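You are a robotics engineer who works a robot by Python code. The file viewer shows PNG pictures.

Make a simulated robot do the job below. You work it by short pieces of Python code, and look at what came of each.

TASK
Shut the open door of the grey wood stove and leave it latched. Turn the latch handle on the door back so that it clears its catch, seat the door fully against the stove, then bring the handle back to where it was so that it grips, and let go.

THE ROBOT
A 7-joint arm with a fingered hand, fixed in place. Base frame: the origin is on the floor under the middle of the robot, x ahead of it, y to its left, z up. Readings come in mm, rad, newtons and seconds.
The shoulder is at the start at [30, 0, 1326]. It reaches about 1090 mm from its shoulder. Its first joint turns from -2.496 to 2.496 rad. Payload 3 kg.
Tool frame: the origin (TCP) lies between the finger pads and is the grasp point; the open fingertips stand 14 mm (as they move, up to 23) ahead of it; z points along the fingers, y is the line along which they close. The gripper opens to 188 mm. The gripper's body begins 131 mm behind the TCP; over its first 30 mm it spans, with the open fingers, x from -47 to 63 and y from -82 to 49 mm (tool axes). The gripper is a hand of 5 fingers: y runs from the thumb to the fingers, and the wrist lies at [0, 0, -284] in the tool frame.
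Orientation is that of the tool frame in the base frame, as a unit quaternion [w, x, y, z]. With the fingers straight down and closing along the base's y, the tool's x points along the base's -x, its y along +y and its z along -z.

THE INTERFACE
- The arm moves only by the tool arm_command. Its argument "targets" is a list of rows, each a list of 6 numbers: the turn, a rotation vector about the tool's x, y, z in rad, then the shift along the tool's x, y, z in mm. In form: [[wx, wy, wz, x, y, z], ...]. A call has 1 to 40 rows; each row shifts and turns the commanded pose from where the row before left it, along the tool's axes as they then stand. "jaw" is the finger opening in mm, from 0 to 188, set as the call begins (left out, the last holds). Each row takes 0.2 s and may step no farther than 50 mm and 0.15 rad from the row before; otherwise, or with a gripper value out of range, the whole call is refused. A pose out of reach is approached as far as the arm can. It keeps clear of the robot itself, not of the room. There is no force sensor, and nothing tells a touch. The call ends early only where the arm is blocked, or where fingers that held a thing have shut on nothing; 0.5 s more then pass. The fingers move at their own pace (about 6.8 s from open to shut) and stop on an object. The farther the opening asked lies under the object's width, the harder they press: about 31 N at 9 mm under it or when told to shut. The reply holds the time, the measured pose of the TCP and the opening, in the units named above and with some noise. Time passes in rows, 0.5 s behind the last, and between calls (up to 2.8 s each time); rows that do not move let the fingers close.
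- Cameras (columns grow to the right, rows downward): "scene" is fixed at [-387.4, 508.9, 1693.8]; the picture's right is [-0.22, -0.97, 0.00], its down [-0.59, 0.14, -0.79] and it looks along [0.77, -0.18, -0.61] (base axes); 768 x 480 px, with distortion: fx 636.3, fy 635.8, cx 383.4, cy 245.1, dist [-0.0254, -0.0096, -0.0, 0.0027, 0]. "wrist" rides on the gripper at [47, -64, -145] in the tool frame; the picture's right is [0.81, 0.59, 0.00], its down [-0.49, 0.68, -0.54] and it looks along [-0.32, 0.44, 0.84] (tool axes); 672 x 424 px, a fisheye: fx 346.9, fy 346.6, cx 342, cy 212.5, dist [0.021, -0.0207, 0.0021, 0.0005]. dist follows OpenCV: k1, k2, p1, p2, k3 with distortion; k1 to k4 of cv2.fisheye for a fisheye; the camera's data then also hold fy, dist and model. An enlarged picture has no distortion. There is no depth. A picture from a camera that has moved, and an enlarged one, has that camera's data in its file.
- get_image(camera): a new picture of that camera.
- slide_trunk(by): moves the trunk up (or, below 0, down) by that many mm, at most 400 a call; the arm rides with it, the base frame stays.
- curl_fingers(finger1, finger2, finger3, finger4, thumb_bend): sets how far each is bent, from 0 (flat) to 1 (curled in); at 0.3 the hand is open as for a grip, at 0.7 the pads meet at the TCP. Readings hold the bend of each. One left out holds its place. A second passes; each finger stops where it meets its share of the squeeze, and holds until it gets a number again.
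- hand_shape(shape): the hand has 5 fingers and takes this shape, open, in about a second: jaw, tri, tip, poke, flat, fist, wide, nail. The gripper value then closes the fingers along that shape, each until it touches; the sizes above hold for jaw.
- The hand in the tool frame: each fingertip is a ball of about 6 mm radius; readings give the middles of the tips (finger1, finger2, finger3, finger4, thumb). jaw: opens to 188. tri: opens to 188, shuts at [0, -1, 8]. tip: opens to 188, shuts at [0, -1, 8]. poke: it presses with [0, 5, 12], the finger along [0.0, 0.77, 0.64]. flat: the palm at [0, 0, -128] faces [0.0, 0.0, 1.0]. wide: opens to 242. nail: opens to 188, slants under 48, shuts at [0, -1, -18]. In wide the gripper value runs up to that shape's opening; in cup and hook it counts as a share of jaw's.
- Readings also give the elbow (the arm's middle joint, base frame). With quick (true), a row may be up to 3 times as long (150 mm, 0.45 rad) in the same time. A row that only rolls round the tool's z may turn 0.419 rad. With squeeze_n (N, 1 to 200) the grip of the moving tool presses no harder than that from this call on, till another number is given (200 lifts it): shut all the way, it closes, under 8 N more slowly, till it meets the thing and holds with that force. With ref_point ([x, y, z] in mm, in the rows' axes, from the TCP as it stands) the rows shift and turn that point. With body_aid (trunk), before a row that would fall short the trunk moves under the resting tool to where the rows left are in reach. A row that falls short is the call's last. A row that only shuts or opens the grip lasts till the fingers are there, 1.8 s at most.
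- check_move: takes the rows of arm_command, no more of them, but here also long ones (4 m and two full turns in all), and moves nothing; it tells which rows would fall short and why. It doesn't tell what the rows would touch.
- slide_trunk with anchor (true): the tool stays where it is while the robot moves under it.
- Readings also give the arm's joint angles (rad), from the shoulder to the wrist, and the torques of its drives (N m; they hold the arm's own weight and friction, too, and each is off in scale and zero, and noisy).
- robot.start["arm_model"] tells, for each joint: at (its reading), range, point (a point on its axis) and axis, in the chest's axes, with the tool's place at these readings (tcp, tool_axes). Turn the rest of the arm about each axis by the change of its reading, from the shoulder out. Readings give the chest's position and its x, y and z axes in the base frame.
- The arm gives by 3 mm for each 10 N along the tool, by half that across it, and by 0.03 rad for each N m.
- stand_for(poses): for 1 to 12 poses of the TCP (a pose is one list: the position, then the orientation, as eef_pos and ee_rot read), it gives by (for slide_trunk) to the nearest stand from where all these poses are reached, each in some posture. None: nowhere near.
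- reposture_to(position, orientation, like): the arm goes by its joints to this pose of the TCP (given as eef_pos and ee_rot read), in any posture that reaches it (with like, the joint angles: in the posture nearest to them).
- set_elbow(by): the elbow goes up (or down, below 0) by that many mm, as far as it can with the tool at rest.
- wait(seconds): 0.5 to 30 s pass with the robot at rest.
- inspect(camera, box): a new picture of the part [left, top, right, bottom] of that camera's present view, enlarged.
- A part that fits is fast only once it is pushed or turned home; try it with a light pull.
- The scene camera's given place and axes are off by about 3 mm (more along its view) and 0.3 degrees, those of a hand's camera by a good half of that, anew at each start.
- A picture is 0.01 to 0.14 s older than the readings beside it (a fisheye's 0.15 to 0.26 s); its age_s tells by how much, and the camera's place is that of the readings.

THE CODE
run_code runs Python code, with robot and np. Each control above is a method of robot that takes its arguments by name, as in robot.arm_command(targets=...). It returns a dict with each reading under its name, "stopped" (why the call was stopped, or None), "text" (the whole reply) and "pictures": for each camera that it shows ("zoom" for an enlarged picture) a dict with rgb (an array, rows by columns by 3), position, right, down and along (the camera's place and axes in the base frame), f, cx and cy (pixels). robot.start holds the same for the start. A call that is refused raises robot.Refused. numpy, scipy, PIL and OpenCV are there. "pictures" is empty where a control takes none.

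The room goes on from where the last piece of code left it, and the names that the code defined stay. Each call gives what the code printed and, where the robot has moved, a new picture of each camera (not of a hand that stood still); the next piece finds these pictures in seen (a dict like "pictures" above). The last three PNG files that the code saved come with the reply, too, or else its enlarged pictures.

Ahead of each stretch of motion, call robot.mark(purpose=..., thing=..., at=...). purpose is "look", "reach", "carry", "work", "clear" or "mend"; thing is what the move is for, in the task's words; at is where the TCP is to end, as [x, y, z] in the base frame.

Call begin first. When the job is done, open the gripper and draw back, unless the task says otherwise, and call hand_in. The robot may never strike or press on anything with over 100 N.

Request:
begin()

```text
The code runs in /workdir/runs/start0.
t: 0.0
eef_pos: [-8.4, 555.4, 1268.3]
ee_rot: [-0.001, 0.0, 1.0, 0.0]
gripper_width: 187.7
shape: jaw
bend: [0.3, 0.3, 0.3, 0.3, 0.3]
fingertips: [[94.3, -31.0, 8.1], [59.3, 81.8, 8.0], [-59.1, 81.6, 8.1], [-95.0, -30.4, 8.1], [0.2, -100.0, 8.2]]
joint angles: [-1.178, 0.302, -0.325, 0.175, 0.386, 0.482, 0.093]
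joint torques: [-0.84, -14.04, 2.87, -3.91, 0.08, 0.01, 0.07]
elbow: [9.0, 362.0, 1652.3]
trunk travel left (down, up): [-434.0, 56.0]
chest position: [-0.1, 0.1, 1411.0]
chest axes: [[1.0, -0.0004, 0.0], [0.0004, 1.0, 0.0], [0.0, 0.0, 1.0]]
at 0 s; pictures: scene, wrist
```

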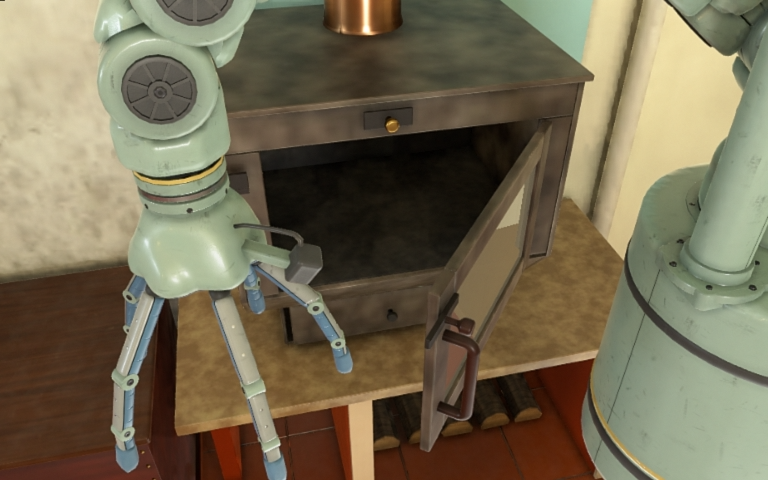

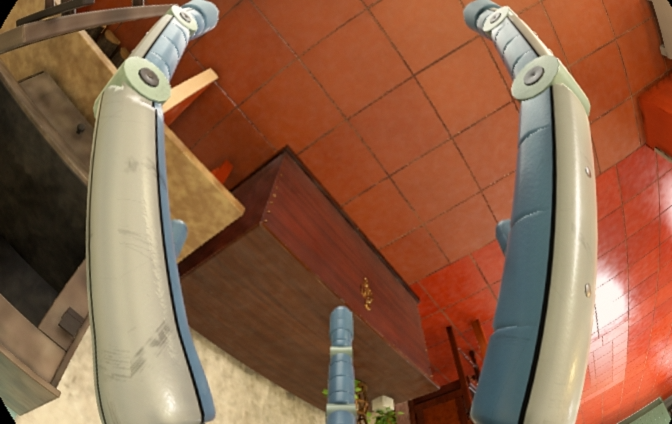

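```python
print(robot.start.keys())
print(robot.start['arm_model'])
for k,v in robot.start['pictures'].items():
    print(k,{a:b for a,b in v.items() if a!='rgb'})
z1=robot.inspect(camera='scene',box=[390,270,550,460])
z2=robot.inspect(camera='scene',box=[190,130,330,240])
z3=robot.inspect(camera='scene',box=[440,70,620,290])
print({a:b for a,b in z1['pictures']['zoom'].items() if a!='rgb'},z1['pictures']['zoom']['rgb'].shape)
```

```text
dict_keys(['stopped', 'text', 't', 'eef_pos', 'ee_rot', 'gripper_width', 'shape', 'bend', 'fingertips', 'joint angles', 'joint torques', 'elbow', 'trunk travel left (down, up)', 'chest position', 'chest axes', 'pictures', 'arm_model'])
{'at': [-1.17827, 0.30142, -0.32411, 0.17436, 0.38607, 0.48154, 0.09303], 'range': [[-2.46091, 2.46091], [-0.41888, 0.64577], [-0.62832, 0.62832], [-0.29671, 0.64577], [-2.86234, 2.86234], [-0.68068, 0.68068], [-3.00197, 3.00197]], 'point': [[30.0, 0.0, -85.0], [50.0, 48.4, 107.8], [67.7, 141.5, 180.8], [9.1, 362.7, 245.8], [3.5, 422.5, 238.1], [-8.9, 555.6, 142.6], [-8.9, 555.6, 82.6]], 'axis': [[0.0, 0.0, -1.0], [-2.7719, 1.1475, 0.0], [0.4731, 1.1428, -1.5717], [-3.672, -0.534, -1.4937], [-0.0921, 0.9877, -0.1266], [-2.987, -0.2786, 0.0004], [-0.0001, -0.0007, -1.0]], 'slides': [False, False, False, False, False, False, False], 'tcp': [-9.0, 555.4, -141.3], 'tool_axes': [[-1.0, 0.0, 0.0001], [0.0, 1.0, -0.0007], [-0.0001, -0.0007, -1.0]]}
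scene {'position': array([-387.4,  508.9, 1693.8]), 'right': array([-0.2224, -0.975 ,  0.    ]), 'down': array([-0.5924,  0.1351, -0.7943]), 'along': array([ 0.7744, -0.1766, -0.6076]), 'f': 636.3, 'cx': 383.4, 'cy': 245.1, 'fy': 635.8, 'dist': array([-0.0254, -0.0096, -0.    ,  0.0027,  0.    ]), 'model': 'radial', 'age_s': 0.026}
wrist {'position': array([ -54.9,  490.8, 1413.4]), 'right': array([-0.8093,  0.5875,  0.    ]), 'down': array([0.493 , 0.6792, 0.5439]), 'along': array([ 0.3194,  0.4401, -0.8392]), 'f': 346.9, 'cx': 342.0, 'cy': 212.5, 'fy': 346.6, 'dist': array([ 0.021 , -0.0207,  0.0021,  0.0005]), 'model': 'fisheye', 'age_s': 0.201}
{'position': array([-387.4,  508.9, 1693.8]), 'right': array([-0.2224, -0.975 ,  0.    ]), 'down': array([-0.5924,  0.1351, -0.7943]), 'along': array([ 0.7744, -0.1766, -0.6076]), 'f': 1599.7, 'cx': 166.0, 'cy': -62.7, 'age_s': 0.026} (480, 768, 3)
at 0 s; pictures: 002_zoom.png, 003_zoom.png, 004_zoom.png
```

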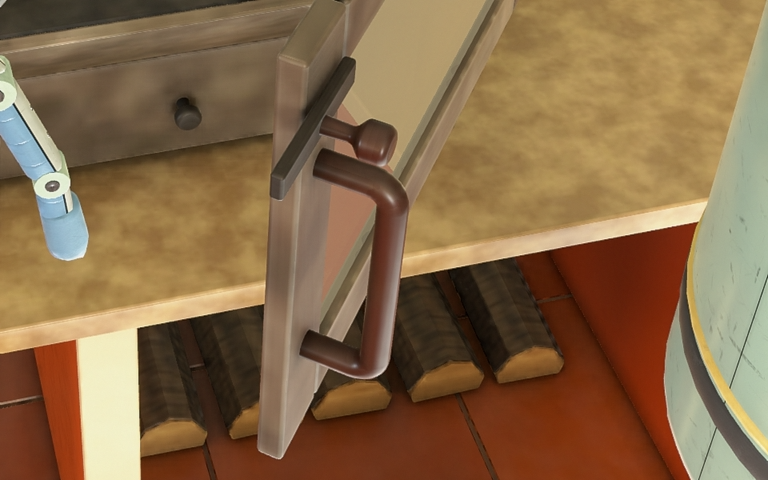

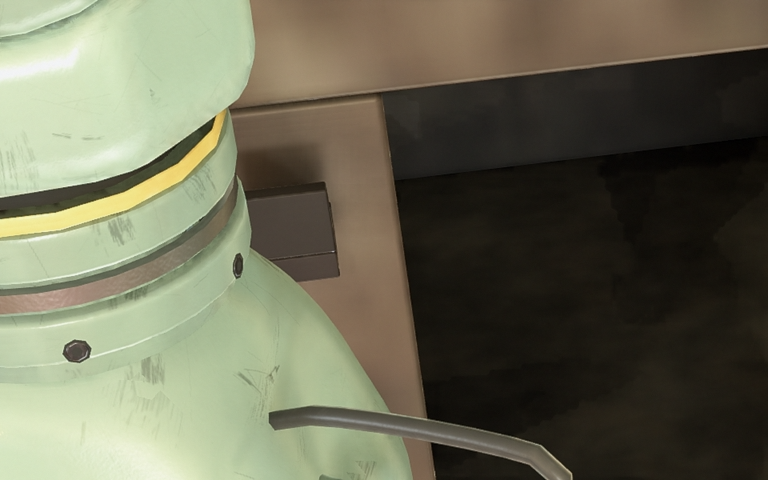

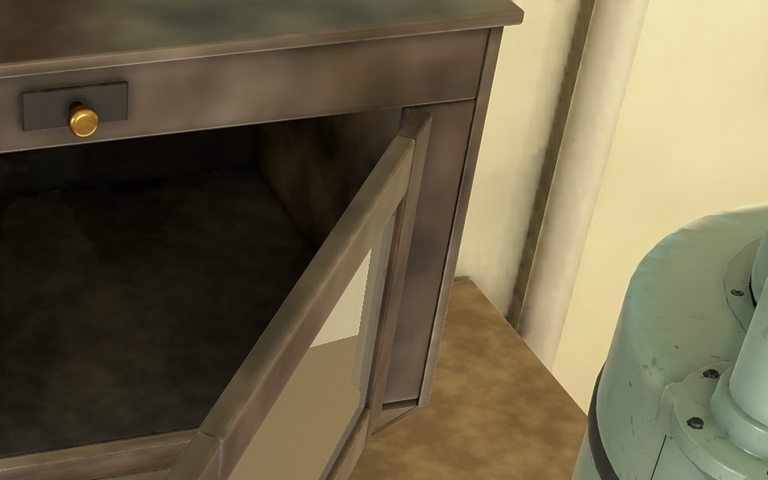

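```python
z4=robot.inspect(camera='scene',box=[410,280,510,360])
z5=robot.inspect(camera='scene',box=[405,360,505,460])
z6=robot.inspect(camera='wrist',box=[0,0,200,125])
```

```text
at 0 s; pictures: 005_zoom.png, 006_zoom.png, 007_zoom.png
```

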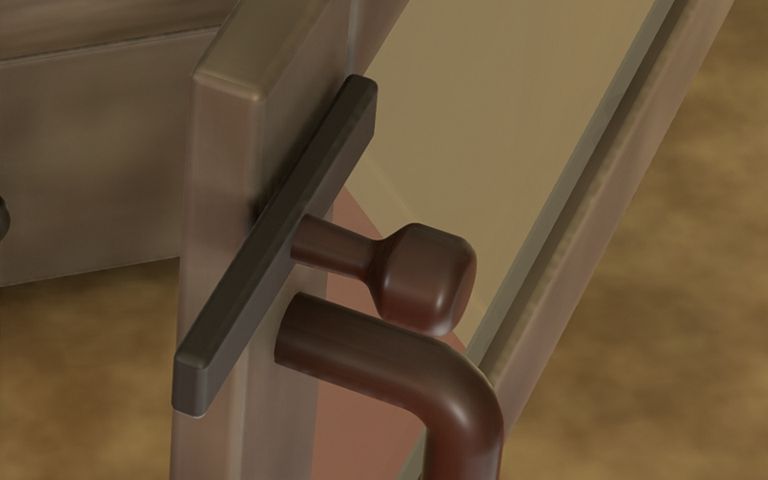

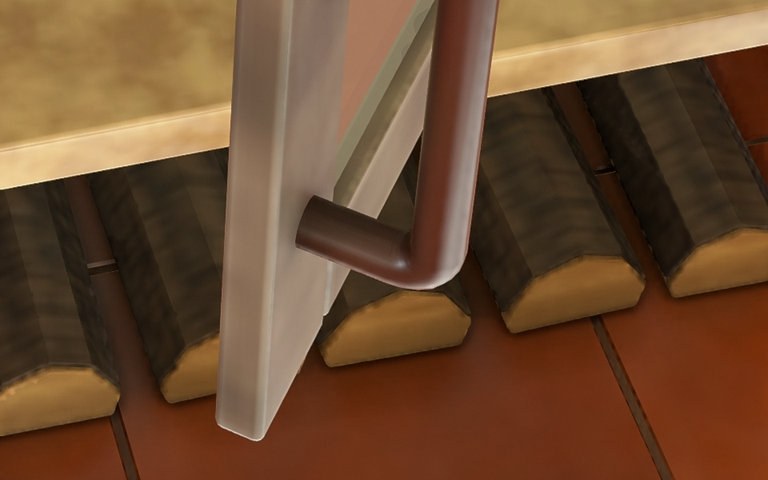

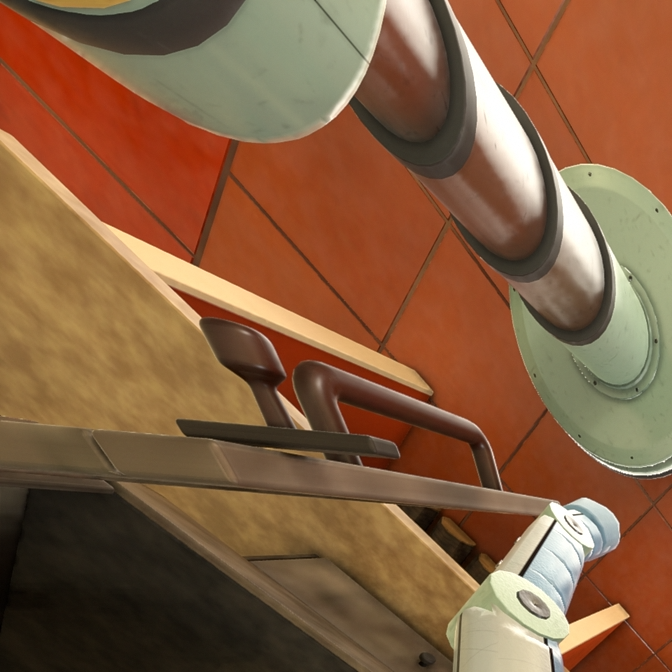

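```python
import cv2
from PIL import Image
from scipy.spatial.transform import Rotation as Rot
def meta(p): return {a:b for a,b in p.items() if a!='rgb'}
def ray(p,u,v):
    if 'dist' in p and p.get('dist') is not None:
        K=np.array([[p['f'],0,p['cx']],[0,p['fy'],p['cy']],[0,0,1.]])
        pt=np.array([[[u,v]]],float)
        if p['model']=='fisheye': x,y=cv2.fisheye.undistortPoints(pt,K,np.array(p['dist'],float))[0,0]
        else: x,y=cv2.undistortPoints(pt,K,np.array(p['dist'],float))[0,0]
    else:
        x=(u-p['cx'])/p['f']; y=(v-p['cy'])/p['f']
    d=x*np.array(p['right'])+y*np.array(p['down'])+np.array(p['along'])
    return np.array(p['position'],float), d/np.linalg.norm(d)
def proj(p,X):
    X=np.atleast_2d(np.array(X,float))-p['position']
    c=np.stack([X@p['right'],X@p['down'],X@p['along']],1)
    if 'dist' in p and p.get('dist') is not None:
        K=np.array([[p['f'],0,p['cx']],[0,p['fy'],p['cy']],[0,0,1.]])
        if p['model']=='fisheye': o=cv2.fisheye.projectPoints(c[None],np.zeros(3),np.zeros(3),K,np.array(p['dist'],float))[0].reshape(-1,2)
        else: o=cv2.projectPoints(c,np.zeros(3),np.zeros(3),K,np.array(p['dist'],float))[0].reshape(-1,2)
        return o
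    return np.stack([p['cx']+p['f']*c[:,0]/c[:,2],p['cy']+p['f']*c[:,1]/c[:,2]],1)
def tri(*rs):
    A=np.zeros((3,3));b=np.zeros(3)
    for o,d in rs:
        M=np.eye(3)-np.outer(d,d);A+=M;b+=M@o
    X=np.linalg.solve(A,b)
    return X,[round(float(np.linalg.norm(np.cross(X-o,d))),1) for o,d in rs]
def onplane(r,n,c):
    o,d=r;n=np.array(n,float);return o+d*((c-n@o)/(n@d))
np.set_printoptions(precision=3,suppress=True)
Z=lambda z:z['pictures']['zoom']
for z in (z4,z5,z6): print(meta(Z(z)))
z7=robot.inspect(camera='wrist',box=[40,0,140,50])
z8=robot.inspect(camera='wrist',box=[0,260,130,400])
z9=robot.inspect(camera='wrist',box=[0,0,100,120])
for z in (z7,z8,z9): print(meta(Z(z)))
```

```text
{'position': array([-387.4,  508.9, 1693.8]), 'right': array([-0.222, -0.975,  0.   ]), 'down': array([-0.592,  0.135, -0.794]), 'along': array([ 0.774, -0.177, -0.608]), 'f': 3812.0, 'cx': -74.9, 'cy': -209.4, 'age_s': 0.026}
{'position': array([-387.4,  508.9, 1693.8]), 'right': array([-0.222, -0.975,  0.   ]), 'down': array([-0.592,  0.135, -0.794]), 'along': array([ 0.774, -0.177, -0.608]), 'f': 3035.0, 'cx': 42.5, 'cy': -548.9, 'age_s': 0.026}
{'position': array([ -54.9,  490.8, 1413.4]), 'right': array([-0.809,  0.588,  0.   ]), 'down': array([0.493, 0.679, 0.544]), 'along': array([ 0.319,  0.44 , -0.839]), 'f': 359.0, 'cx': 769.7, 'cy': 769.7, 'age_s': 0.201}
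{'position': array([ -54.9,  490.8, 1413.4]), 'right': array([-0.809,  0.588,  0.   ]), 'down': array([0.493, 0.679, 0.544]), 'along': array([ 0.319,  0.44 , -0.839]), 'f': 889.5, 'cx': 1308.5, 'cy': 1052.9, 'age_s': 0.201}
{'position': array([ -54.9,  490.8, 1413.4]), 'right': array([-0.809,  0.588,  0.   ]), 'down': array([0.493, 0.679, 0.544]), 'along': array([ 0.319,  0.44 , -0.839]), 'f': 338.2, 'cx': 725.0, 'cy': -53.3, 'age_s': 0.201}
{'position': array([ -54.9,  490.8, 1413.4]), 'right': array([-0.809,  0.588,  0.   ]), 'down': array([0.493, 0.679, 0.544]), 'along': array([ 0.319,  0.44 , -0.839]), 'f': 369.9, 'cx': 793.2, 'cy': 793.2, 'age_s': 0.201}
at 0 s; pictures: 008_zoom.png, 009_zoom.png, 010_zoom.png
```

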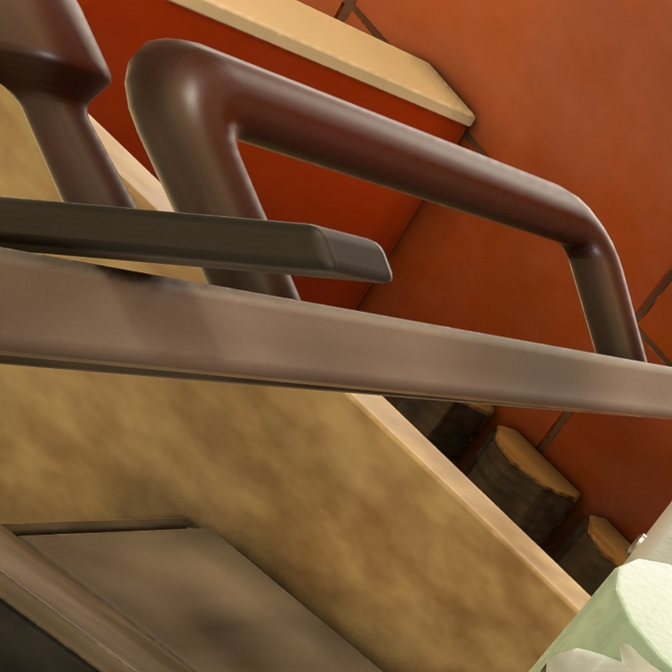

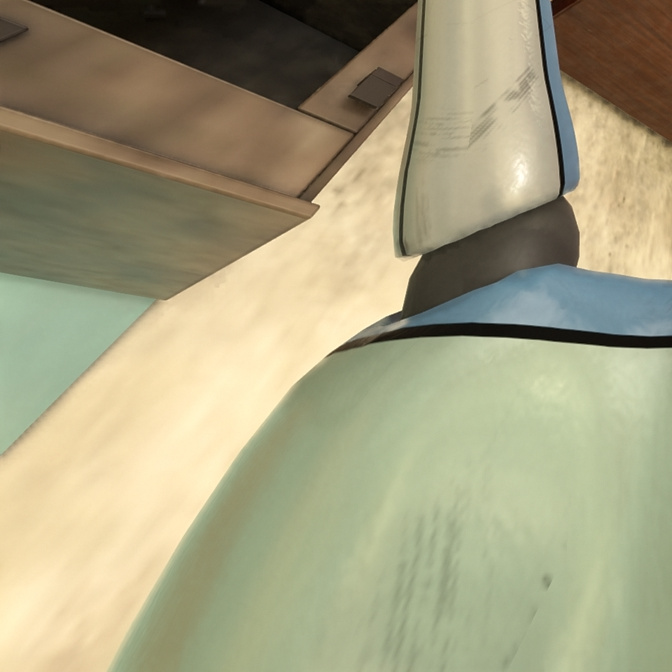

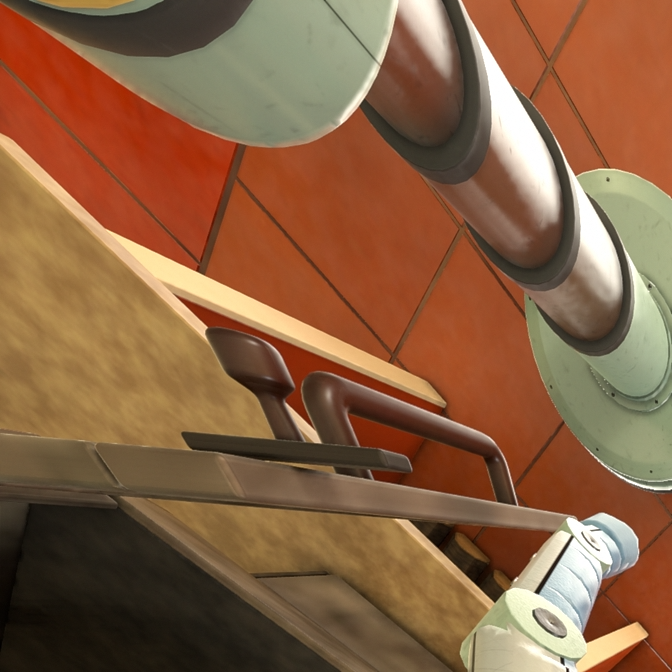

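```python
S0=robot.start['pictures']['scene'];W0=robot.start['pictures']['wrist']
# bar tip top corners, door corners
print('bar tip top outer',tri(ray(Z(z4),207,364),ray(Z(z7),316,226)))
print('bar tip top inner',tri(ray(Z(z4),175,355),ray(Z(z7),331,274)))
print('bar tip bot outer',tri(ray(Z(z4),205,417),ray(Z(z7),378,239)))
print('bar tail top outer',tri(ray(Z(z4),378,81),ray(Z(z6),177,420)))
print('door top outer',tri(ray(Z(z4),262,97),ray(Z(z6),211,443)))
print('door top inner',tri(ray(Z(z4),192,75),ray(Z(z6),237,484)))
print('door bot outer',tri(ray(Z(z5),262,441),ray(Z(z6),556,502)))
print('knob',tri(ray(Z(z4),425,279),ray(Z(z6),245,352)))
z10=robot.inspect(camera='wrist',box=[45,295,100,345])
z11=robot.inspect(camera='wrist',box=[25,0,75,45])
z12=robot.inspect(camera='scene',box=[215,155,275,205])
for z in (z10,z11,z12): print(meta(Z(z)))
```

```text
bar tip top outer (array([  69.105,  353.368, 1196.501]), [0.9, 0.9])
bar tip top inner (array([  74.512,  357.508, 1194.923]), [0.4, 0.4])
bar tip bot outer (array([  68.605,  353.246, 1183.543]), [0.7, 0.7])
bar tail top outer (array([ 134.494,  299.427, 1195.36 ]), [1.8, 1.8])
door top outer (array([ 109.946,  331.788, 1220.251]), [1.0, 1.0])
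door top inner (array([ 116.397,  343.474, 1222.024]), [1.3, 1.3])
door bot outer (array([115.589, 327.605, 922.99 ]), [0.7, 0.7])
knob (array([  87.966,  305.156, 1188.625]), [1.1, 1.1])
{'position': array([ -54.9,  490.8, 1413.4]), 'right': array([-0.809,  0.588,  0.   ]), 'down': array([0.493, 0.679, 0.544]), 'along': array([ 0.319,  0.44 , -0.839]), 'f': 1761.3, 'cx': 2172.4, 'cy': -405.4, 'age_s': 0.201}
{'position': array([ -54.9,  490.8, 1413.4]), 'right': array([-0.809,  0.588,  0.   ]), 'down': array([0.493, 0.679, 0.544]), 'along': array([ 0.319,  0.44 , -0.839]), 'f': 1207.1, 'cx': 1972.2, 'cy': 1405.6, 'age_s': 0.201}
{'position': array([-387.4,  508.9, 1693.8]), 'right': array([-0.222, -0.975,  0.   ]), 'down': array([-0.592,  0.135, -0.794]), 'along': array([ 0.774, -0.177, -0.608]), 'f': 6065.0, 'cx': 1707.9, 'cy': 862.9, 'age_s': 0.026}
at 0 s; pictures: 011_zoom.png, 012_zoom.png, 013_zoom.png
```

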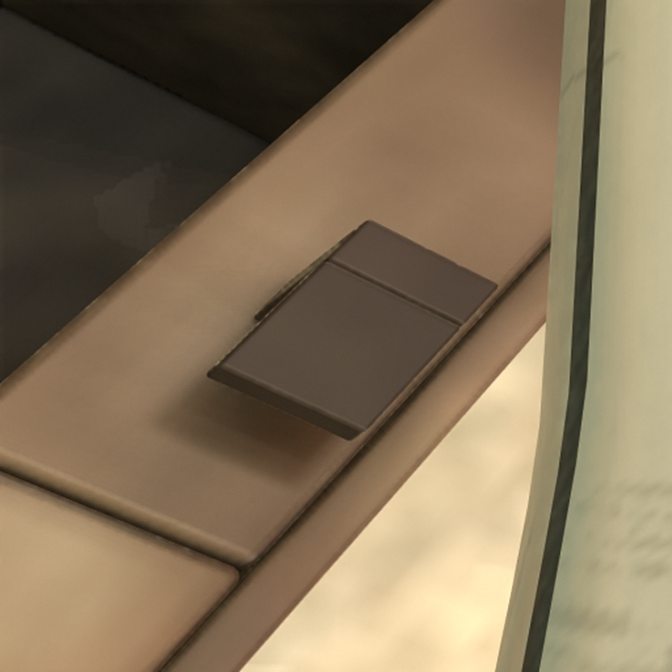

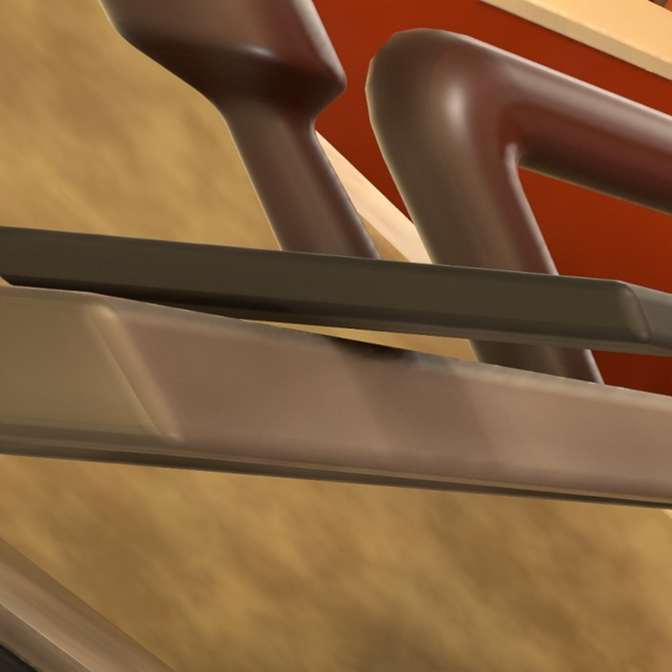

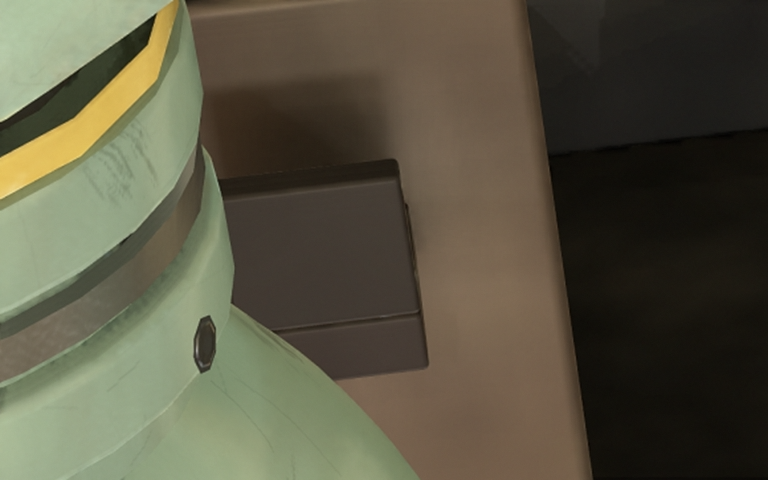

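```python
print('catch top right front',tri(ray(Z(z12),400,177),ray(Z(z10),220,366)))
print('catch top right back',tri(ray(Z(z12),397,158),ray(Z(z10),206,376)))
print('catch bot right',tri(ray(Z(z12),429,367),ray(Z(z10),369,220)))
print('catch seam right',tri(ray(Z(z12),421,312),ray(Z(z10),328,260)))
z13=robot.inspect(camera='scene',box=[510,95,600,165])
z14=robot.inspect(camera='scene',box=[490,220,580,290])
z15=robot.inspect(camera='wrist',box=[0,290,100,410])
for z in (z13,z14,z15): print(meta(Z(z)))
```

```text
catch top right front (array([ 486.012,  525.179, 1185.906]), [1.8, 1.8])
catch top right back (array([ 492.158,  525.177, 1185.943]), [2.0, 2.0])
catch bot right (array([ 492.59 ,  525.431, 1145.425]), [1.7, 1.7])
catch seam right (array([ 491.117,  525.331, 1157.083]), [1.7, 1.7])
{'position': array([-387.4,  508.9, 1693.8]), 'right': array([-0.222, -0.975,  0.   ]), 'down': array([-0.592,  0.135, -0.794]), 'along': array([ 0.774, -0.177, -0.608]), 'f': 4335.3, 'cx': -786.3, 'cy': 1026.4, 'age_s': 0.026}
{'position': array([-387.4,  508.9, 1693.8]), 'right': array([-0.222, -0.975,  0.   ]), 'down': array([-0.592,  0.135, -0.794]), 'along': array([ 0.774, -0.177, -0.608]), 'f': 4355.9, 'cx': -653.7, 'cy': 172.3, 'age_s': 0.026}
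{'position': array([ -54.9,  490.8, 1413.4]), 'right': array([-0.809,  0.588,  0.   ]), 'down': array([0.493, 0.679, 0.544]), 'along': array([ 0.319,  0.44 , -0.839]), 'f': 358.9, 'cx': 769.5, 'cy': -97.8, 'age_s': 0.201}
at 0 s; pictures: 014_zoom.png, 015_zoom.png, 016_zoom.png
```

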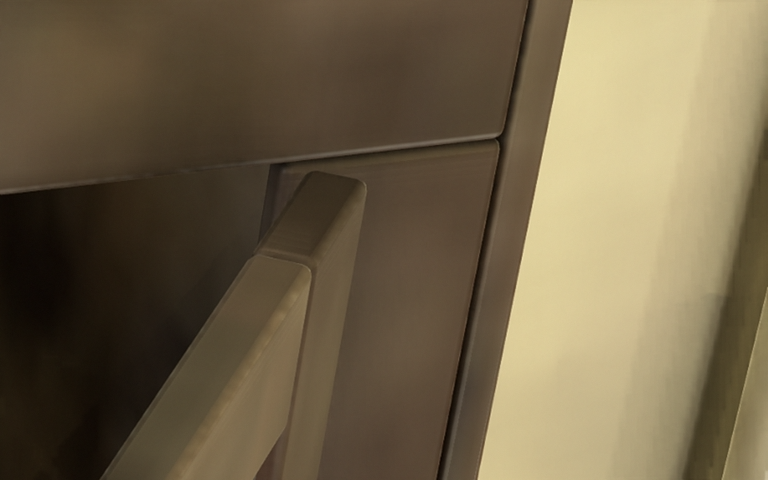

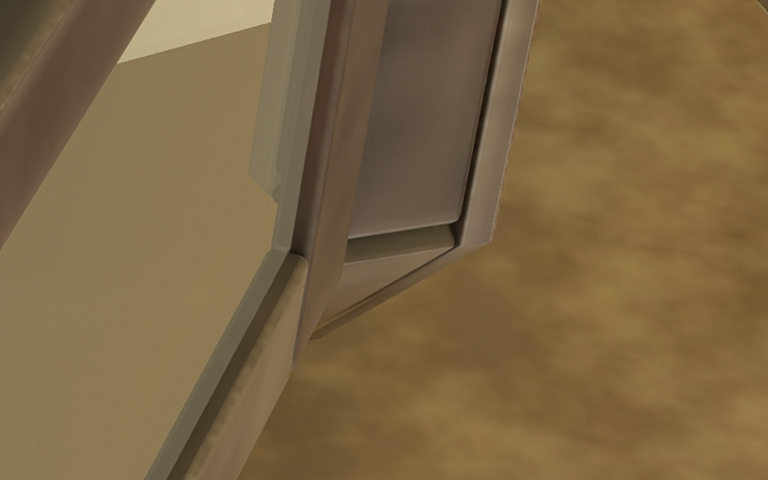

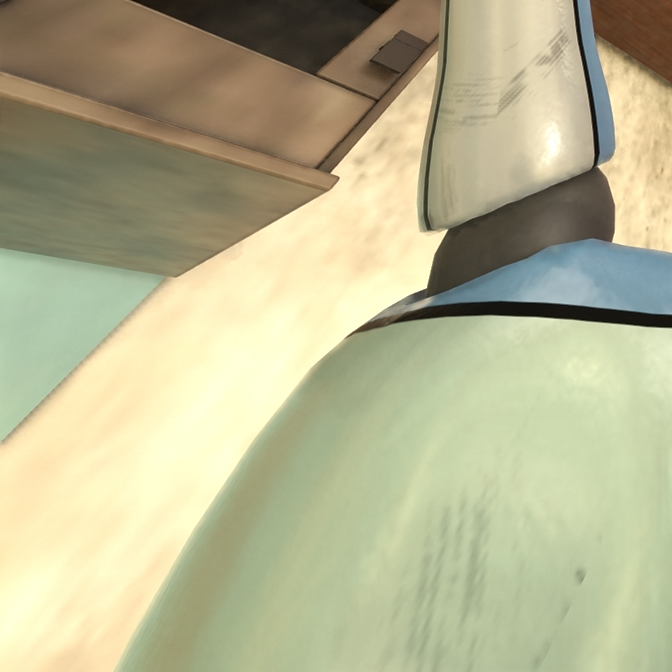

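```python
for zt in (1215,1221,1227):
    print('zt',zt)
    P=lambda p,u,v:onplane(ray(p,u,v),[0,0,1],zt)
    ho=P(Z(z13),367,181);hi=P(Z(z13),310,170)
    fo=P(Z(z4),262,97);fi=P(Z(z4),192,75)
    print(' hinge outer',ho,'inner',hi,' free outer',fo,'inner',fi,'len',np.linalg.norm(fo-ho),'ang',np.degrees(np.arctan2(*(fo-ho)[[1,0]])))
    a=P(Z(z13),499,138);b=P(Z(z2),382,94);c=P(Z(z13),272,163)
    print(' rail r',a,'open r',c,'open l',b,'ang',np.degrees(np.arctan2(*(b-a)[[1,0]])),np.linalg.norm(b-c))
    print(' wrist open l',P(Z(z15),316,75),P(Z(z15),378,100),P(Z(z15),140,0))
print(tri(ray(Z(z2),382,94),ray(Z(z15),316,75)))
# drawer knob
print(tri(ray(Z(z1),188,118),ray(Z(z6),427,659)))
```

```text
zt 1215
 hinge outer [ 491.236   19.935 1215.   ] inner [ 499.869   31.003 1215.   ]  free outer [ 116.846  329.265 1215.   ] inner [ 125.7    340.326 1215.   ] len 485.6471234584567 ang 140.43560044297647
 rail r [ 505.833  -22.121 1215.   ] open r [ 505.497   38.511 1215.   ] open l [ 497.214  503.176 1215.   ] ang 90.94009160280116 464.73871119021214
 wrist open l [ 487.859  499.309 1215.   ] [ 487.189  554.634 1215.   ] [ 482.952  374.435 1215.   ]
zt 1221
 hinge outer [ 480.226   26.062 1221.   ] inner [ 488.75    36.991 1221.   ]  free outer [ 110.528  331.516 1221.   ] inner [ 119.27   342.438 1221.   ] len 479.56131990634583 ang 140.43560044297644
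 rail r [ 494.64   -15.467 1221.   ] open r [ 494.307   44.406 1221.   ] open l [ 486.128  503.248 1221.   ] ang 90.94009160280117 458.9149178169012
 wrist open l [ 471.444  499.052 1221.   ] [ 470.795  552.704 1221.   ] [ 466.686  377.954 1221.   ]
zt 1227
 hinge outer [ 469.215   32.19  1227.   ] inner [ 477.631   42.98  1227.   ]  free outer [ 104.209  333.767 1227.   ] inner [ 112.84  344.55 1227.  ] len 473.4755163542346 ang 140.43560044297644
 rail r [ 483.447   -8.812 1227.   ] open r [ 483.118   50.301 1227.   ] open l [ 475.043  503.32  1227.   ] ang 90.94009160280116 453.0911244435903
 wrist open l [ 455.03   498.794 1227.   ] [ 454.402  550.773 1227.   ] [ 450.42   381.473 1227.   ]
(array([ 519.504,  501.42 , 1203.193]), [1.6, 1.6])
(array([564.303, 273.072, 750.896]), [0.7, 0.7])
at 0 s; pictures: none, as the robot has not moved
```

```python
a0=np.radians(140.44)
u0=np.array([np.cos(a0),np.sin(a0),0]);n0=np.array([-np.sin(a0),np.cos(a0),0]);ez=np.array([0,0,1.])
E0=np.array([110.3,331.6,0])
def D(X): return np.array([(X-E0)@u0,(X-E0)@n0,X[2]])
def atn(p,u,v,n): return D(onplane(ray(p,u,v),n0,E0@n0+n))
def atu(p,u,v,uu): return D(onplane(ray(p,u,v),u0,E0@u0+uu))
print('n0',n0)
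for nm,px in dict(tiptop=(207,364),tipbot=(205,417),tailtop=(378,81),tailbot=(375,133),stem=(300,238)).items(): print(nm,atn(Z(z4),*px,9.4))
print('bow top base',atn(Z(z4),287,327,0),'bow bottom base',atn(Z(z5),306,221,0))
print('stem neck',D(tri(ray(Z(z4),372,260),ray(Z(z11),265,112))[0]))
print('knob',D(tri(ray(Z(z4),425,279),ray(Z(z6),245,352))[0]))
print('knob end',atu(Z(z4),462,290,0))
print('bow corner',D(tri(ray(Z(z4),455,395),ray(Z(z7),185,90))[0]))
print('knob dia',100/3812*np.dot(np.array([88,305,1189])-S0['position'],S0['along']))
# arm model
AM=robot.start['arm_model']
at=np.array(AM['at']);rng=np.array(AM['range']);pts=np.array(AM['point']);axs=np.array(AM['axis'])
print(np.linalg.norm(axs,axis=1),np.degrees(rng*np.linalg.norm(axs,axis=1)[:,None]))
def fk(q,cz=1411.):
    R=np.eye(3);t=np.zeros(3);P=[]
    for i in range(7):
        P.append(R@pts[i]+t)
        Ri=Rot.from_rotvec(axs[i]*(q[i]-at[i])).as_matrix()
        t=t+R@(pts[i]-Ri@pts[i]);R=R@Ri
    c=np.array([0,0,cz])
    return R@np.array(AM['tcp'])+t+c,R@np.array(AM['tool_axes']).T,np.array(P)+c
print(fk(at))
print(fk(np.zeros(7)))
za=robot.inspect(camera='scene',box=[80,180,380,480])
zb=robot.inspect(camera='scene',box=[480,0,768,480])
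```

```text
n0 [-0.637 -0.771  0.   ]
tiptop [  44.56    9.4  1196.62]
tipbot [  43.85     9.4   1182.254]
tailtop [ -39.229    9.4   1197.64 ]
tailbot [ -40.524    9.4   1182.882]
stem [  -0.607    9.4   1188.774]
bow top base [ -24.478   -0.    1139.105] bow bottom base [-27.276  -0.    999.869]
stem neck [   1.867   24.45  1190.125]
knob [   0.376   34.611 1188.625]
knob end [  -0.      41.96  1190.132]
bow corner [ -19.063   37.358 1140.024]
knob dia 18.64834679958027
[1. 3. 2. 4. 1. 3. 1.] [[-141.     141.   ]
 [ -72.001  111.001]
 [ -72.001   72.001]
 [ -68.001  147.999]
 [-164.005  164.005]
 [-116.999  116.999]
 [-172.     172.   ]]
(array([  -9. ,  555.4, 1269.7]), array([[-1.   ,  0.   , -0.   ],
       [ 0.   ,  1.   , -0.001],
       [ 0.   , -0.001, -1.   ]]), array([[  30. ,    0. , 1326. ],
       [  50. ,   48.4, 1518.8],
       [  67.7,  141.5, 1591.8],
       [   9.1,  362.7, 1656.8],
       [   3.5,  422.5, 1649.1],
       [  -8.9,  555.6, 1553.6],
       [  -8.9,  555.6, 1493.6]]))
(array([ 221.349,   19.4  , 2355.867]), array([[ 0.   , -1.   , -0.001],
       [ 1.   ,  0.   ,  0.   ],
       [-0.   , -0.001,  1.   ]]), array([[  30.   ,    0.   , 1326.   ],
       [  82.369,    0.035, 1518.8  ],
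       [  82.362,   19.292, 1636.864],
       [ 143.765,   19.293, 1866.686],
       [ 143.759,   19.329, 1927.239],
       [ 221.498,   19.31 , 2071.967],
       [ 221.425,   19.305, 2131.967]]))
at 0 s; pictures: 017_zoom.png, 018_zoom.png
```

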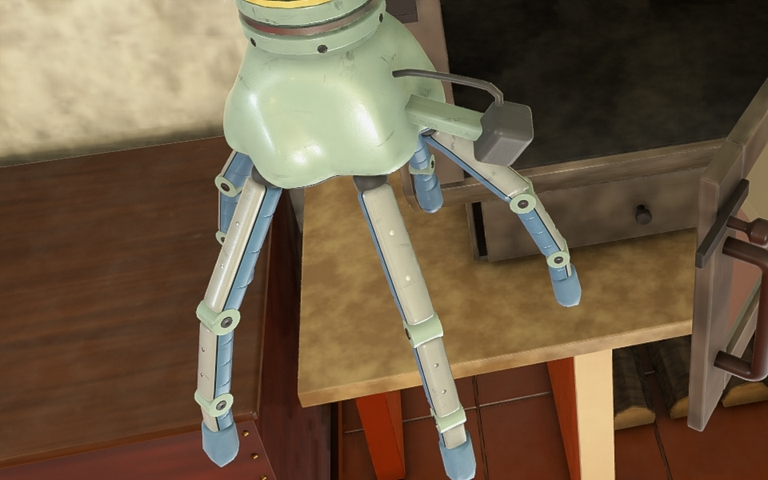

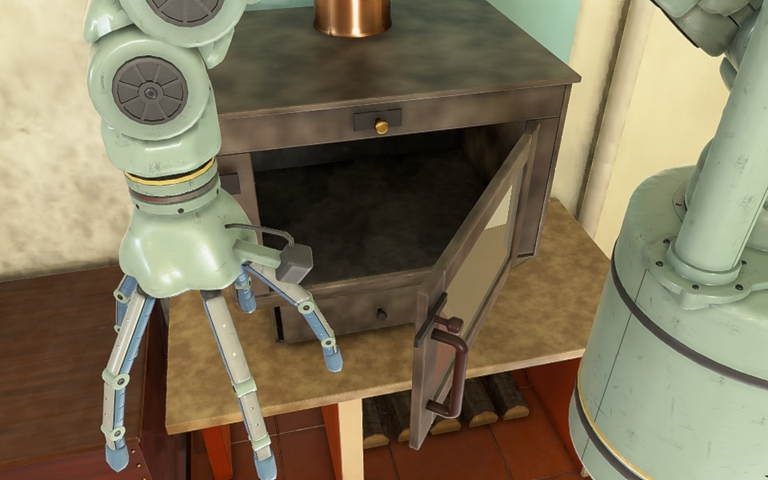

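```python
from scipy.optimize import least_squares
# trunk silhouette
for px in [(583,420),(590,380),(610,310),(626,255),(640,205),(660,178),(700,166)]:
    o,d=ray(S0,*px); t=-(o[:2]@d[:2])/(d[:2]@d[:2]); X=o+t*d; print(px,X,np.linalg.norm(X[:2]))
K0=E0+0.3*u0+34.5*n0+1189.3*ez
PV0=E0-30*u0+34.5*n0+1189.3*ez
H=np.array([486.,32,0])
def quat(R):
    x,y,z,w=Rot.from_matrix(R).as_quat();return [w,x,y,z]
def q2R(q): return Rot.from_quat([q[1],q[2],q[3],q[0]]).as_matrix()
def graspR(tilt,phi,roll,u=u0,n=n0):
    t,p=np.radians([tilt,phi])
    z=-(np.cos(t)*n+np.sin(t)*(np.cos(p)*u+np.sin(p)*ez))
    y=-ez-(-ez@z)*z;y/=np.linalg.norm(y);x=np.cross(y,z)
    return np.stack([x,y,z],1)@Rot.from_euler('z',roll,degrees=True).as_matrix()
def about(p,R,c,ax,deg):
    M=Rot.from_rotvec(np.array(ax)*np.radians(deg)).as_matrix();return c+M@(p-c),M@R
lat_ax=np.cross(u0,ez);print('latch axis',lat_ax)
def seq(tilt,phi,roll,la=45):
    R=graspR(tilt,phi,roll);p=K0-11*R[:,2]
    out=[(p-60*R[:,2],R),(p,R)]
    for a in (la/2,la): out.append(about(p,R,PV0,lat_ax,a))
    pl,Rl=out[-1]
    for s in (12,25,37,49.5): out.append(about(pl,Rl,H,-ez,s))
    out.append(about(p,R,H,-ez,49.5))
    return out
def ik(p,R,q0,cz=1411.):
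    def f(q):
        P,Rq,_=fk(q,cz);return np.r_[P-p,300*Rot.from_matrix(Rq@R.T).as_rotvec(),2*(q-q0)*np.linalg.norm(axs,axis=1)]
    r=least_squares(f,np.clip(q0,rng[:,0]+1e-3,rng[:,1]-1e-3),bounds=(rng[:,0],rng[:,1]))
    return r.x,np.linalg.norm(r.fun[:6])
sc=np.linalg.norm(axs,axis=1)
for tilt,phi,roll in [(25,0,0),(30,0,0),(35,10,0),(40,20,0)]:
    print(tilt,phi,roll)
    q=at.copy()
    for p,R in seq(tilt,phi,roll):
        q,e=ik(p,R,q);w=p-284*R[:,2]
        print('  ',np.round(np.degrees(q*sc)),round(e,1),'wrist',w.round(),round(np.linalg.norm(w[:2])),'elbow',fk(q)[2][3].round())
    print(robot.stand_for(poses=[list(map(float,np.r_[p,quat(R)])) for p,R in seq(tilt,phi,roll)])['text'])
```

```text
(583, 420) [ 93.155 113.103 959.503] 146.52694117147453
(590, 380) [  95.968  118.962 1042.312] 152.84594874814826
(610, 310) [  96.397  119.883 1168.639] 153.8323227210162
(626, 255) [  96.514  120.136 1252.782] 154.1030714911607
(640, 205) [  96.802  120.759 1320.023] 154.7688571786154
(660, 178) [  91.817  110.42  1354.898] 143.60692839808814
(700, 166) [  75.534   81.889 1374.696] 111.40532989863581
latch axis [ 0.637  0.771 -0.   ]
25 0 0
   [-108.  104.  -66.   75.  -33.  105.    6.] 0.0 wrist [-232.  153. 1189.] 278 elbow [-262.  163. 1407.]
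   [-100.  106.  -66.   83.  -40.   99.   11.] 0.0 wrist [-178.  178. 1189.] 252 elbow [-235.  198. 1400.]
   [-108.   95.  -72.   98.  -28.   74.   29.] 0.0 wrist [-169.  171. 1249.] 241 elbow [-270.  149. 1442.]
   [-120.   93.  -72.  118.  -29.   47.   59.] 0.1 wrist [-143.  150. 1299.] 207 elbow [-294.   89. 1446.]
   [-99.  85. -60. 108. -45.  58.  50.] 0.0 wrist [-105.  278. 1299.] 297 elbow [-230.  252. 1478.]
   [-84.  81. -43.  87. -57.  72.  31.] 0.0 wrist [ -35.  405. 1299.] 406 elbow [-109.  361. 1501.]
   [-75.  86. -28.  58. -64.  85.   8.] 0.0 wrist [  54.  505. 1299.] 508 elbow [   1.  397. 1483.]
   [-70. 102. -16.   4. -72.  96. -29.] 18.5 wrist [ 167.  587. 1299.] 610 elbow [  78.  378. 1389.]
   [-71. 109. -16.   8. -85. 100. -61.] 82.4 wrist [ 166.  632. 1189.] 654 elbow [  63.  361. 1350.]
by: None
30 0 0
   [-107.  103.  -62.   70.  -33.  108.    2.] 0.0 wrist [-245.  181. 1189.] 304 elbow [-258.  184. 1408.]
   [-99. 104. -63.  79. -39. 101.   7.] 0.0 wrist [-188.  202. 1189.] 276 elbow [-231.  215. 1404.]
   [-106.   90.  -72.   95.  -25.   75.   22.] 0.0 wrist [-178.  194. 1257.] 263 elbow [-266.  165. 1456.]
   [-118.   87.  -72.  117.  -24.   44.   49.] 0.1 wrist [-148.  169. 1315.] 225 elbow [-294.  105. 1466.]
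   [-97.  80. -60. 105. -40.  56.  41.] 0.0 wrist [-106.  298. 1315.] 316 elbow [-222.  263. 1498.]
   [-83.  79. -43.  83. -51.  72.  22.] 0.0 wrist [ -31.  424. 1315.] 425 elbow [ -98.  366. 1516.]
   [-75.  84. -27.  52. -60.  86.   0.] 0.0 wrist [  62.  523. 1315.] 527 elbow [  11.  399. 1489.]
   [-70. 100. -16.   3. -68.  98. -32.] 26.7 wrist [ 178.  603. 1315.] 629 elbow [  85.  381. 1401.]
   [-71. 108. -16.   7. -82. 102. -62.] 98.6 wrist [ 177.  655. 1189.] 679 elbow [  65.  363. 1356.]
by: None
35 10 0
   [-102.   94.  -70.   69.  -25.  104.   -5.] 0.0 wrist [-252.  209. 1225.] 327 elbow [-252.  190. 1443.]
   [-94.  97. -72.  77. -31.  97.  -0.] 0.0 wrist [-194.  225. 1219.] 297 elbow [-224.  216. 1436.]
   [-108.   83.  -72.  100.  -18.   63.   15.] 0.0 wrist [-174.  208. 1292.] 271 elbow [-274.  161. 1481.]
   [-120.   87.  -72.  129.  -31.   26.   58.] 0.2 wrist [-134.  175. 1349.] 220 elbow [-298.   93. 1469.]
   [-100.   77.  -56.  114.  -46.   42.   46.] 0.0 wrist [ -91.  301. 1349.] 314 elbow [-229.  266. 1516.]
   [-86.  73. -36.  90. -53.  61.  22.] 0.0 wrist [ -15.  424. 1349.] 424 elbow [ -97.  372. 1547.]
   [-77.  78. -22.  58. -56.  77.  -1.] 0.0 wrist [  77.  519. 1349.] 525 elbow [  16.  403. 1525.]
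   [-68.  97. -15.   1. -62.  97. -36.] 16.2 wrist [ 192.  596. 1349.] 626 elbow [  98.  385. 1419.]
   [-71. 105. -16.   5. -76. 104. -64.] 103.3 wrist [ 191.  675. 1219.] 701 elbow [  72.  371. 1372.]
by: None
40 20 0
   [-103.   83.  -72.   73.  -15.   94.  -12.] 0.0 wrist [-250.  232. 1267.] 341 elbow [-258.  186. 1482.]
   [-97.  87. -72.  81. -22.  85.  -6.] 0.0 wrist [-193.  244. 1254.] 312 elbow [-236.  213. 1467.]
   [-109.   76.  -72.  106.  -13.   49.    8.] 0.0 wrist [-162.  219. 1329.] 272 elbow [-278.  157. 1505.]
   [-120.   81.  -72.  132.  -31.   16.   55.] 20.4 wrist [-111.  176. 1383.] 208 elbow [-300.   98. 1488.]
   [-96.  72. -67. 122. -47.  25.  50.] 0.0 wrist [ -68.  297. 1383.] 305 elbow [-227.  245. 1524.]
   [-84.  68. -38.  96. -52.  49.  22.] 0.1 wrist [   6.  415. 1383.] 415 elbow [ -91.  368. 1573.]
   [-75.  72. -23.  66. -51.  67.  -2.] 0.0 wrist [  96.  506. 1383.] 516 elbow [  26.  400. 1561.]
   [-66.  93. -15.   1. -54.  96. -38.] 1.3 wrist [ 208.  580. 1383.] 616 elbow [ 115.  388. 1442.]
   [-70. 102. -16.   3. -69. 104. -66.] 102.7 wrist [ 206.  686. 1254.] 717 elbow [  82.  378. 1391.]
by: None
at 0 s; pictures: scene, wrist
```

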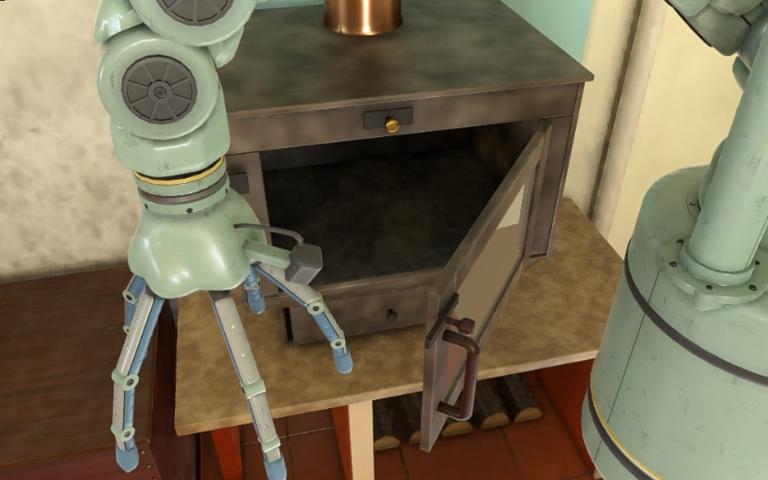

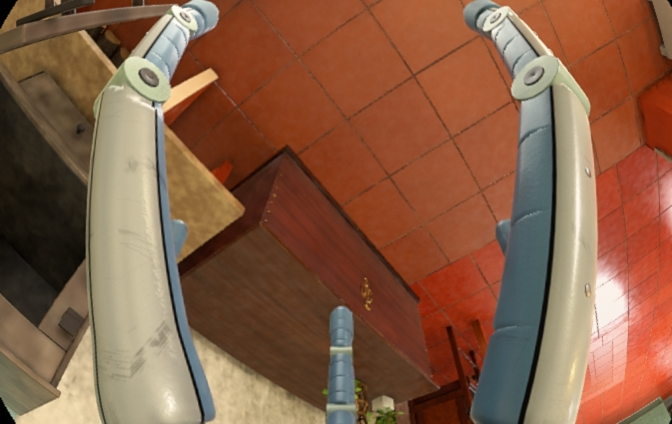

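```python
def ik(p,R,q0,cz=1411.,wm=1.0):
    mid=rng.mean(1);half=(rng[:,1]-rng[:,0])/2
    def f(q):
        P,Rq,_=fk(q,cz);return np.r_[P-p,300*Rot.from_matrix(Rq@R.T).as_rotvec(),2*(q-q0)*sc,wm*((q-mid)/half)**4]
    r=least_squares(f,np.clip(q0,rng[:,0]+1e-3,rng[:,1]-1e-3),bounds=(rng[:,0],rng[:,1]))
    return r.x,np.linalg.norm(r.fun[:6])
for tilt,phi in [(35,30),(35,50),(45,40),(45,60),(55,50),(55,65)]:
  s=seq(tilt,phi,180,40)
  print(tilt,phi,robot.stand_for(poses=[list(map(float,np.r_[p,quat(R)])) for p,R in s])['text'])
  for dz in (0,-150,-250,-330,-400):
    ds=[]
    for p,R in s:
        w=p-284*R[:,2]; ds.append(round(np.hypot(np.linalg.norm(w[:2]-[30,0])-52,w[2]-1519-dz)))
    print('    ',dz,ds)
for q4 in (-20,-10,0,100,130,148):
    q=np.zeros(7);q[3]=np.radians(q4)/4;P=fk(q)[2];print(q4,np.linalg.norm(P[5]-P[1]))
```

```text
35 30 by: None
     0 [357, 347, 280, 213, 281, 371, 460, 551, 669]
     -150 [285, 263, 210, 151, 236, 339, 434, 530, 629]
     -250 [275, 246, 215, 180, 256, 353, 445, 539, 622]
     -330 [293, 260, 250, 234, 296, 383, 469, 559, 628]
     -400 [324, 290, 295, 291, 343, 420, 500, 586, 641]
35 50 by: None
     0 [287, 289, 224, 169, 230, 319, 405, 496, 619]
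     -150 [230, 214, 156, 94, 183, 286, 380, 475, 588]
     -250 [241, 214, 180, 144, 212, 306, 395, 487, 588]
     -330 [277, 245, 230, 211, 263, 342, 425, 511, 600]
     -400 [322, 289, 286, 275, 317, 386, 460, 541, 619]
45 40 by: None
     0 [336, 328, 250, 173, 252, 349, 439, 531, 673]
     -150 [291, 268, 208, 145, 234, 336, 429, 522, 646]
     -250 [302, 269, 236, 200, 271, 363, 451, 540, 646]
     -330 [332, 296, 283, 264, 321, 402, 482, 567, 658]
     -400 [372, 334, 334, 326, 374, 445, 519, 598, 676]
45 60 by: None
     0 [251, 257, 183, 127, 197, 289, 377, 465, 610]
     -150 [227, 210, 147, 85, 173, 273, 365, 456, 591]
     -250 [263, 233, 197, 162, 221, 306, 390, 476, 600]
     -330 [312, 277, 259, 236, 280, 351, 426, 506, 618]
     -400 [365, 327, 320, 304, 339, 400, 467, 541, 642]
55 50 by: None
     0 [310, 306, 221, 142, 230, 329, 419, 508, 668]
     -150 [295, 270, 209, 148, 234, 332, 421, 509, 652]
     -250 [325, 290, 255, 220, 285, 369, 451, 535, 661]
     -330 [367, 327, 311, 289, 341, 415, 489, 567, 678]
     -400 [413, 372, 367, 354, 397, 462, 529, 602, 701]
55 65 by: None
     0 [238, 246, 166, 110, 189, 283, 369, 454, 613]
     -150 [244, 223, 162, 107, 188, 282, 368, 453, 604]
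     -250 [294, 260, 225, 190, 245, 323, 400, 480, 619]
     -330 [349, 311, 291, 265, 307, 372, 441, 514, 641]
     -400 [405, 363, 353, 333, 367, 423, 484, 552, 669]
-20 571.3227554740271
-10 573.0808867479943
0 570.7205189923006
100 344.1651042271313
130 230.82980704721786
148 169.77833423105255
at 0 s; pictures: scene, wrist
```

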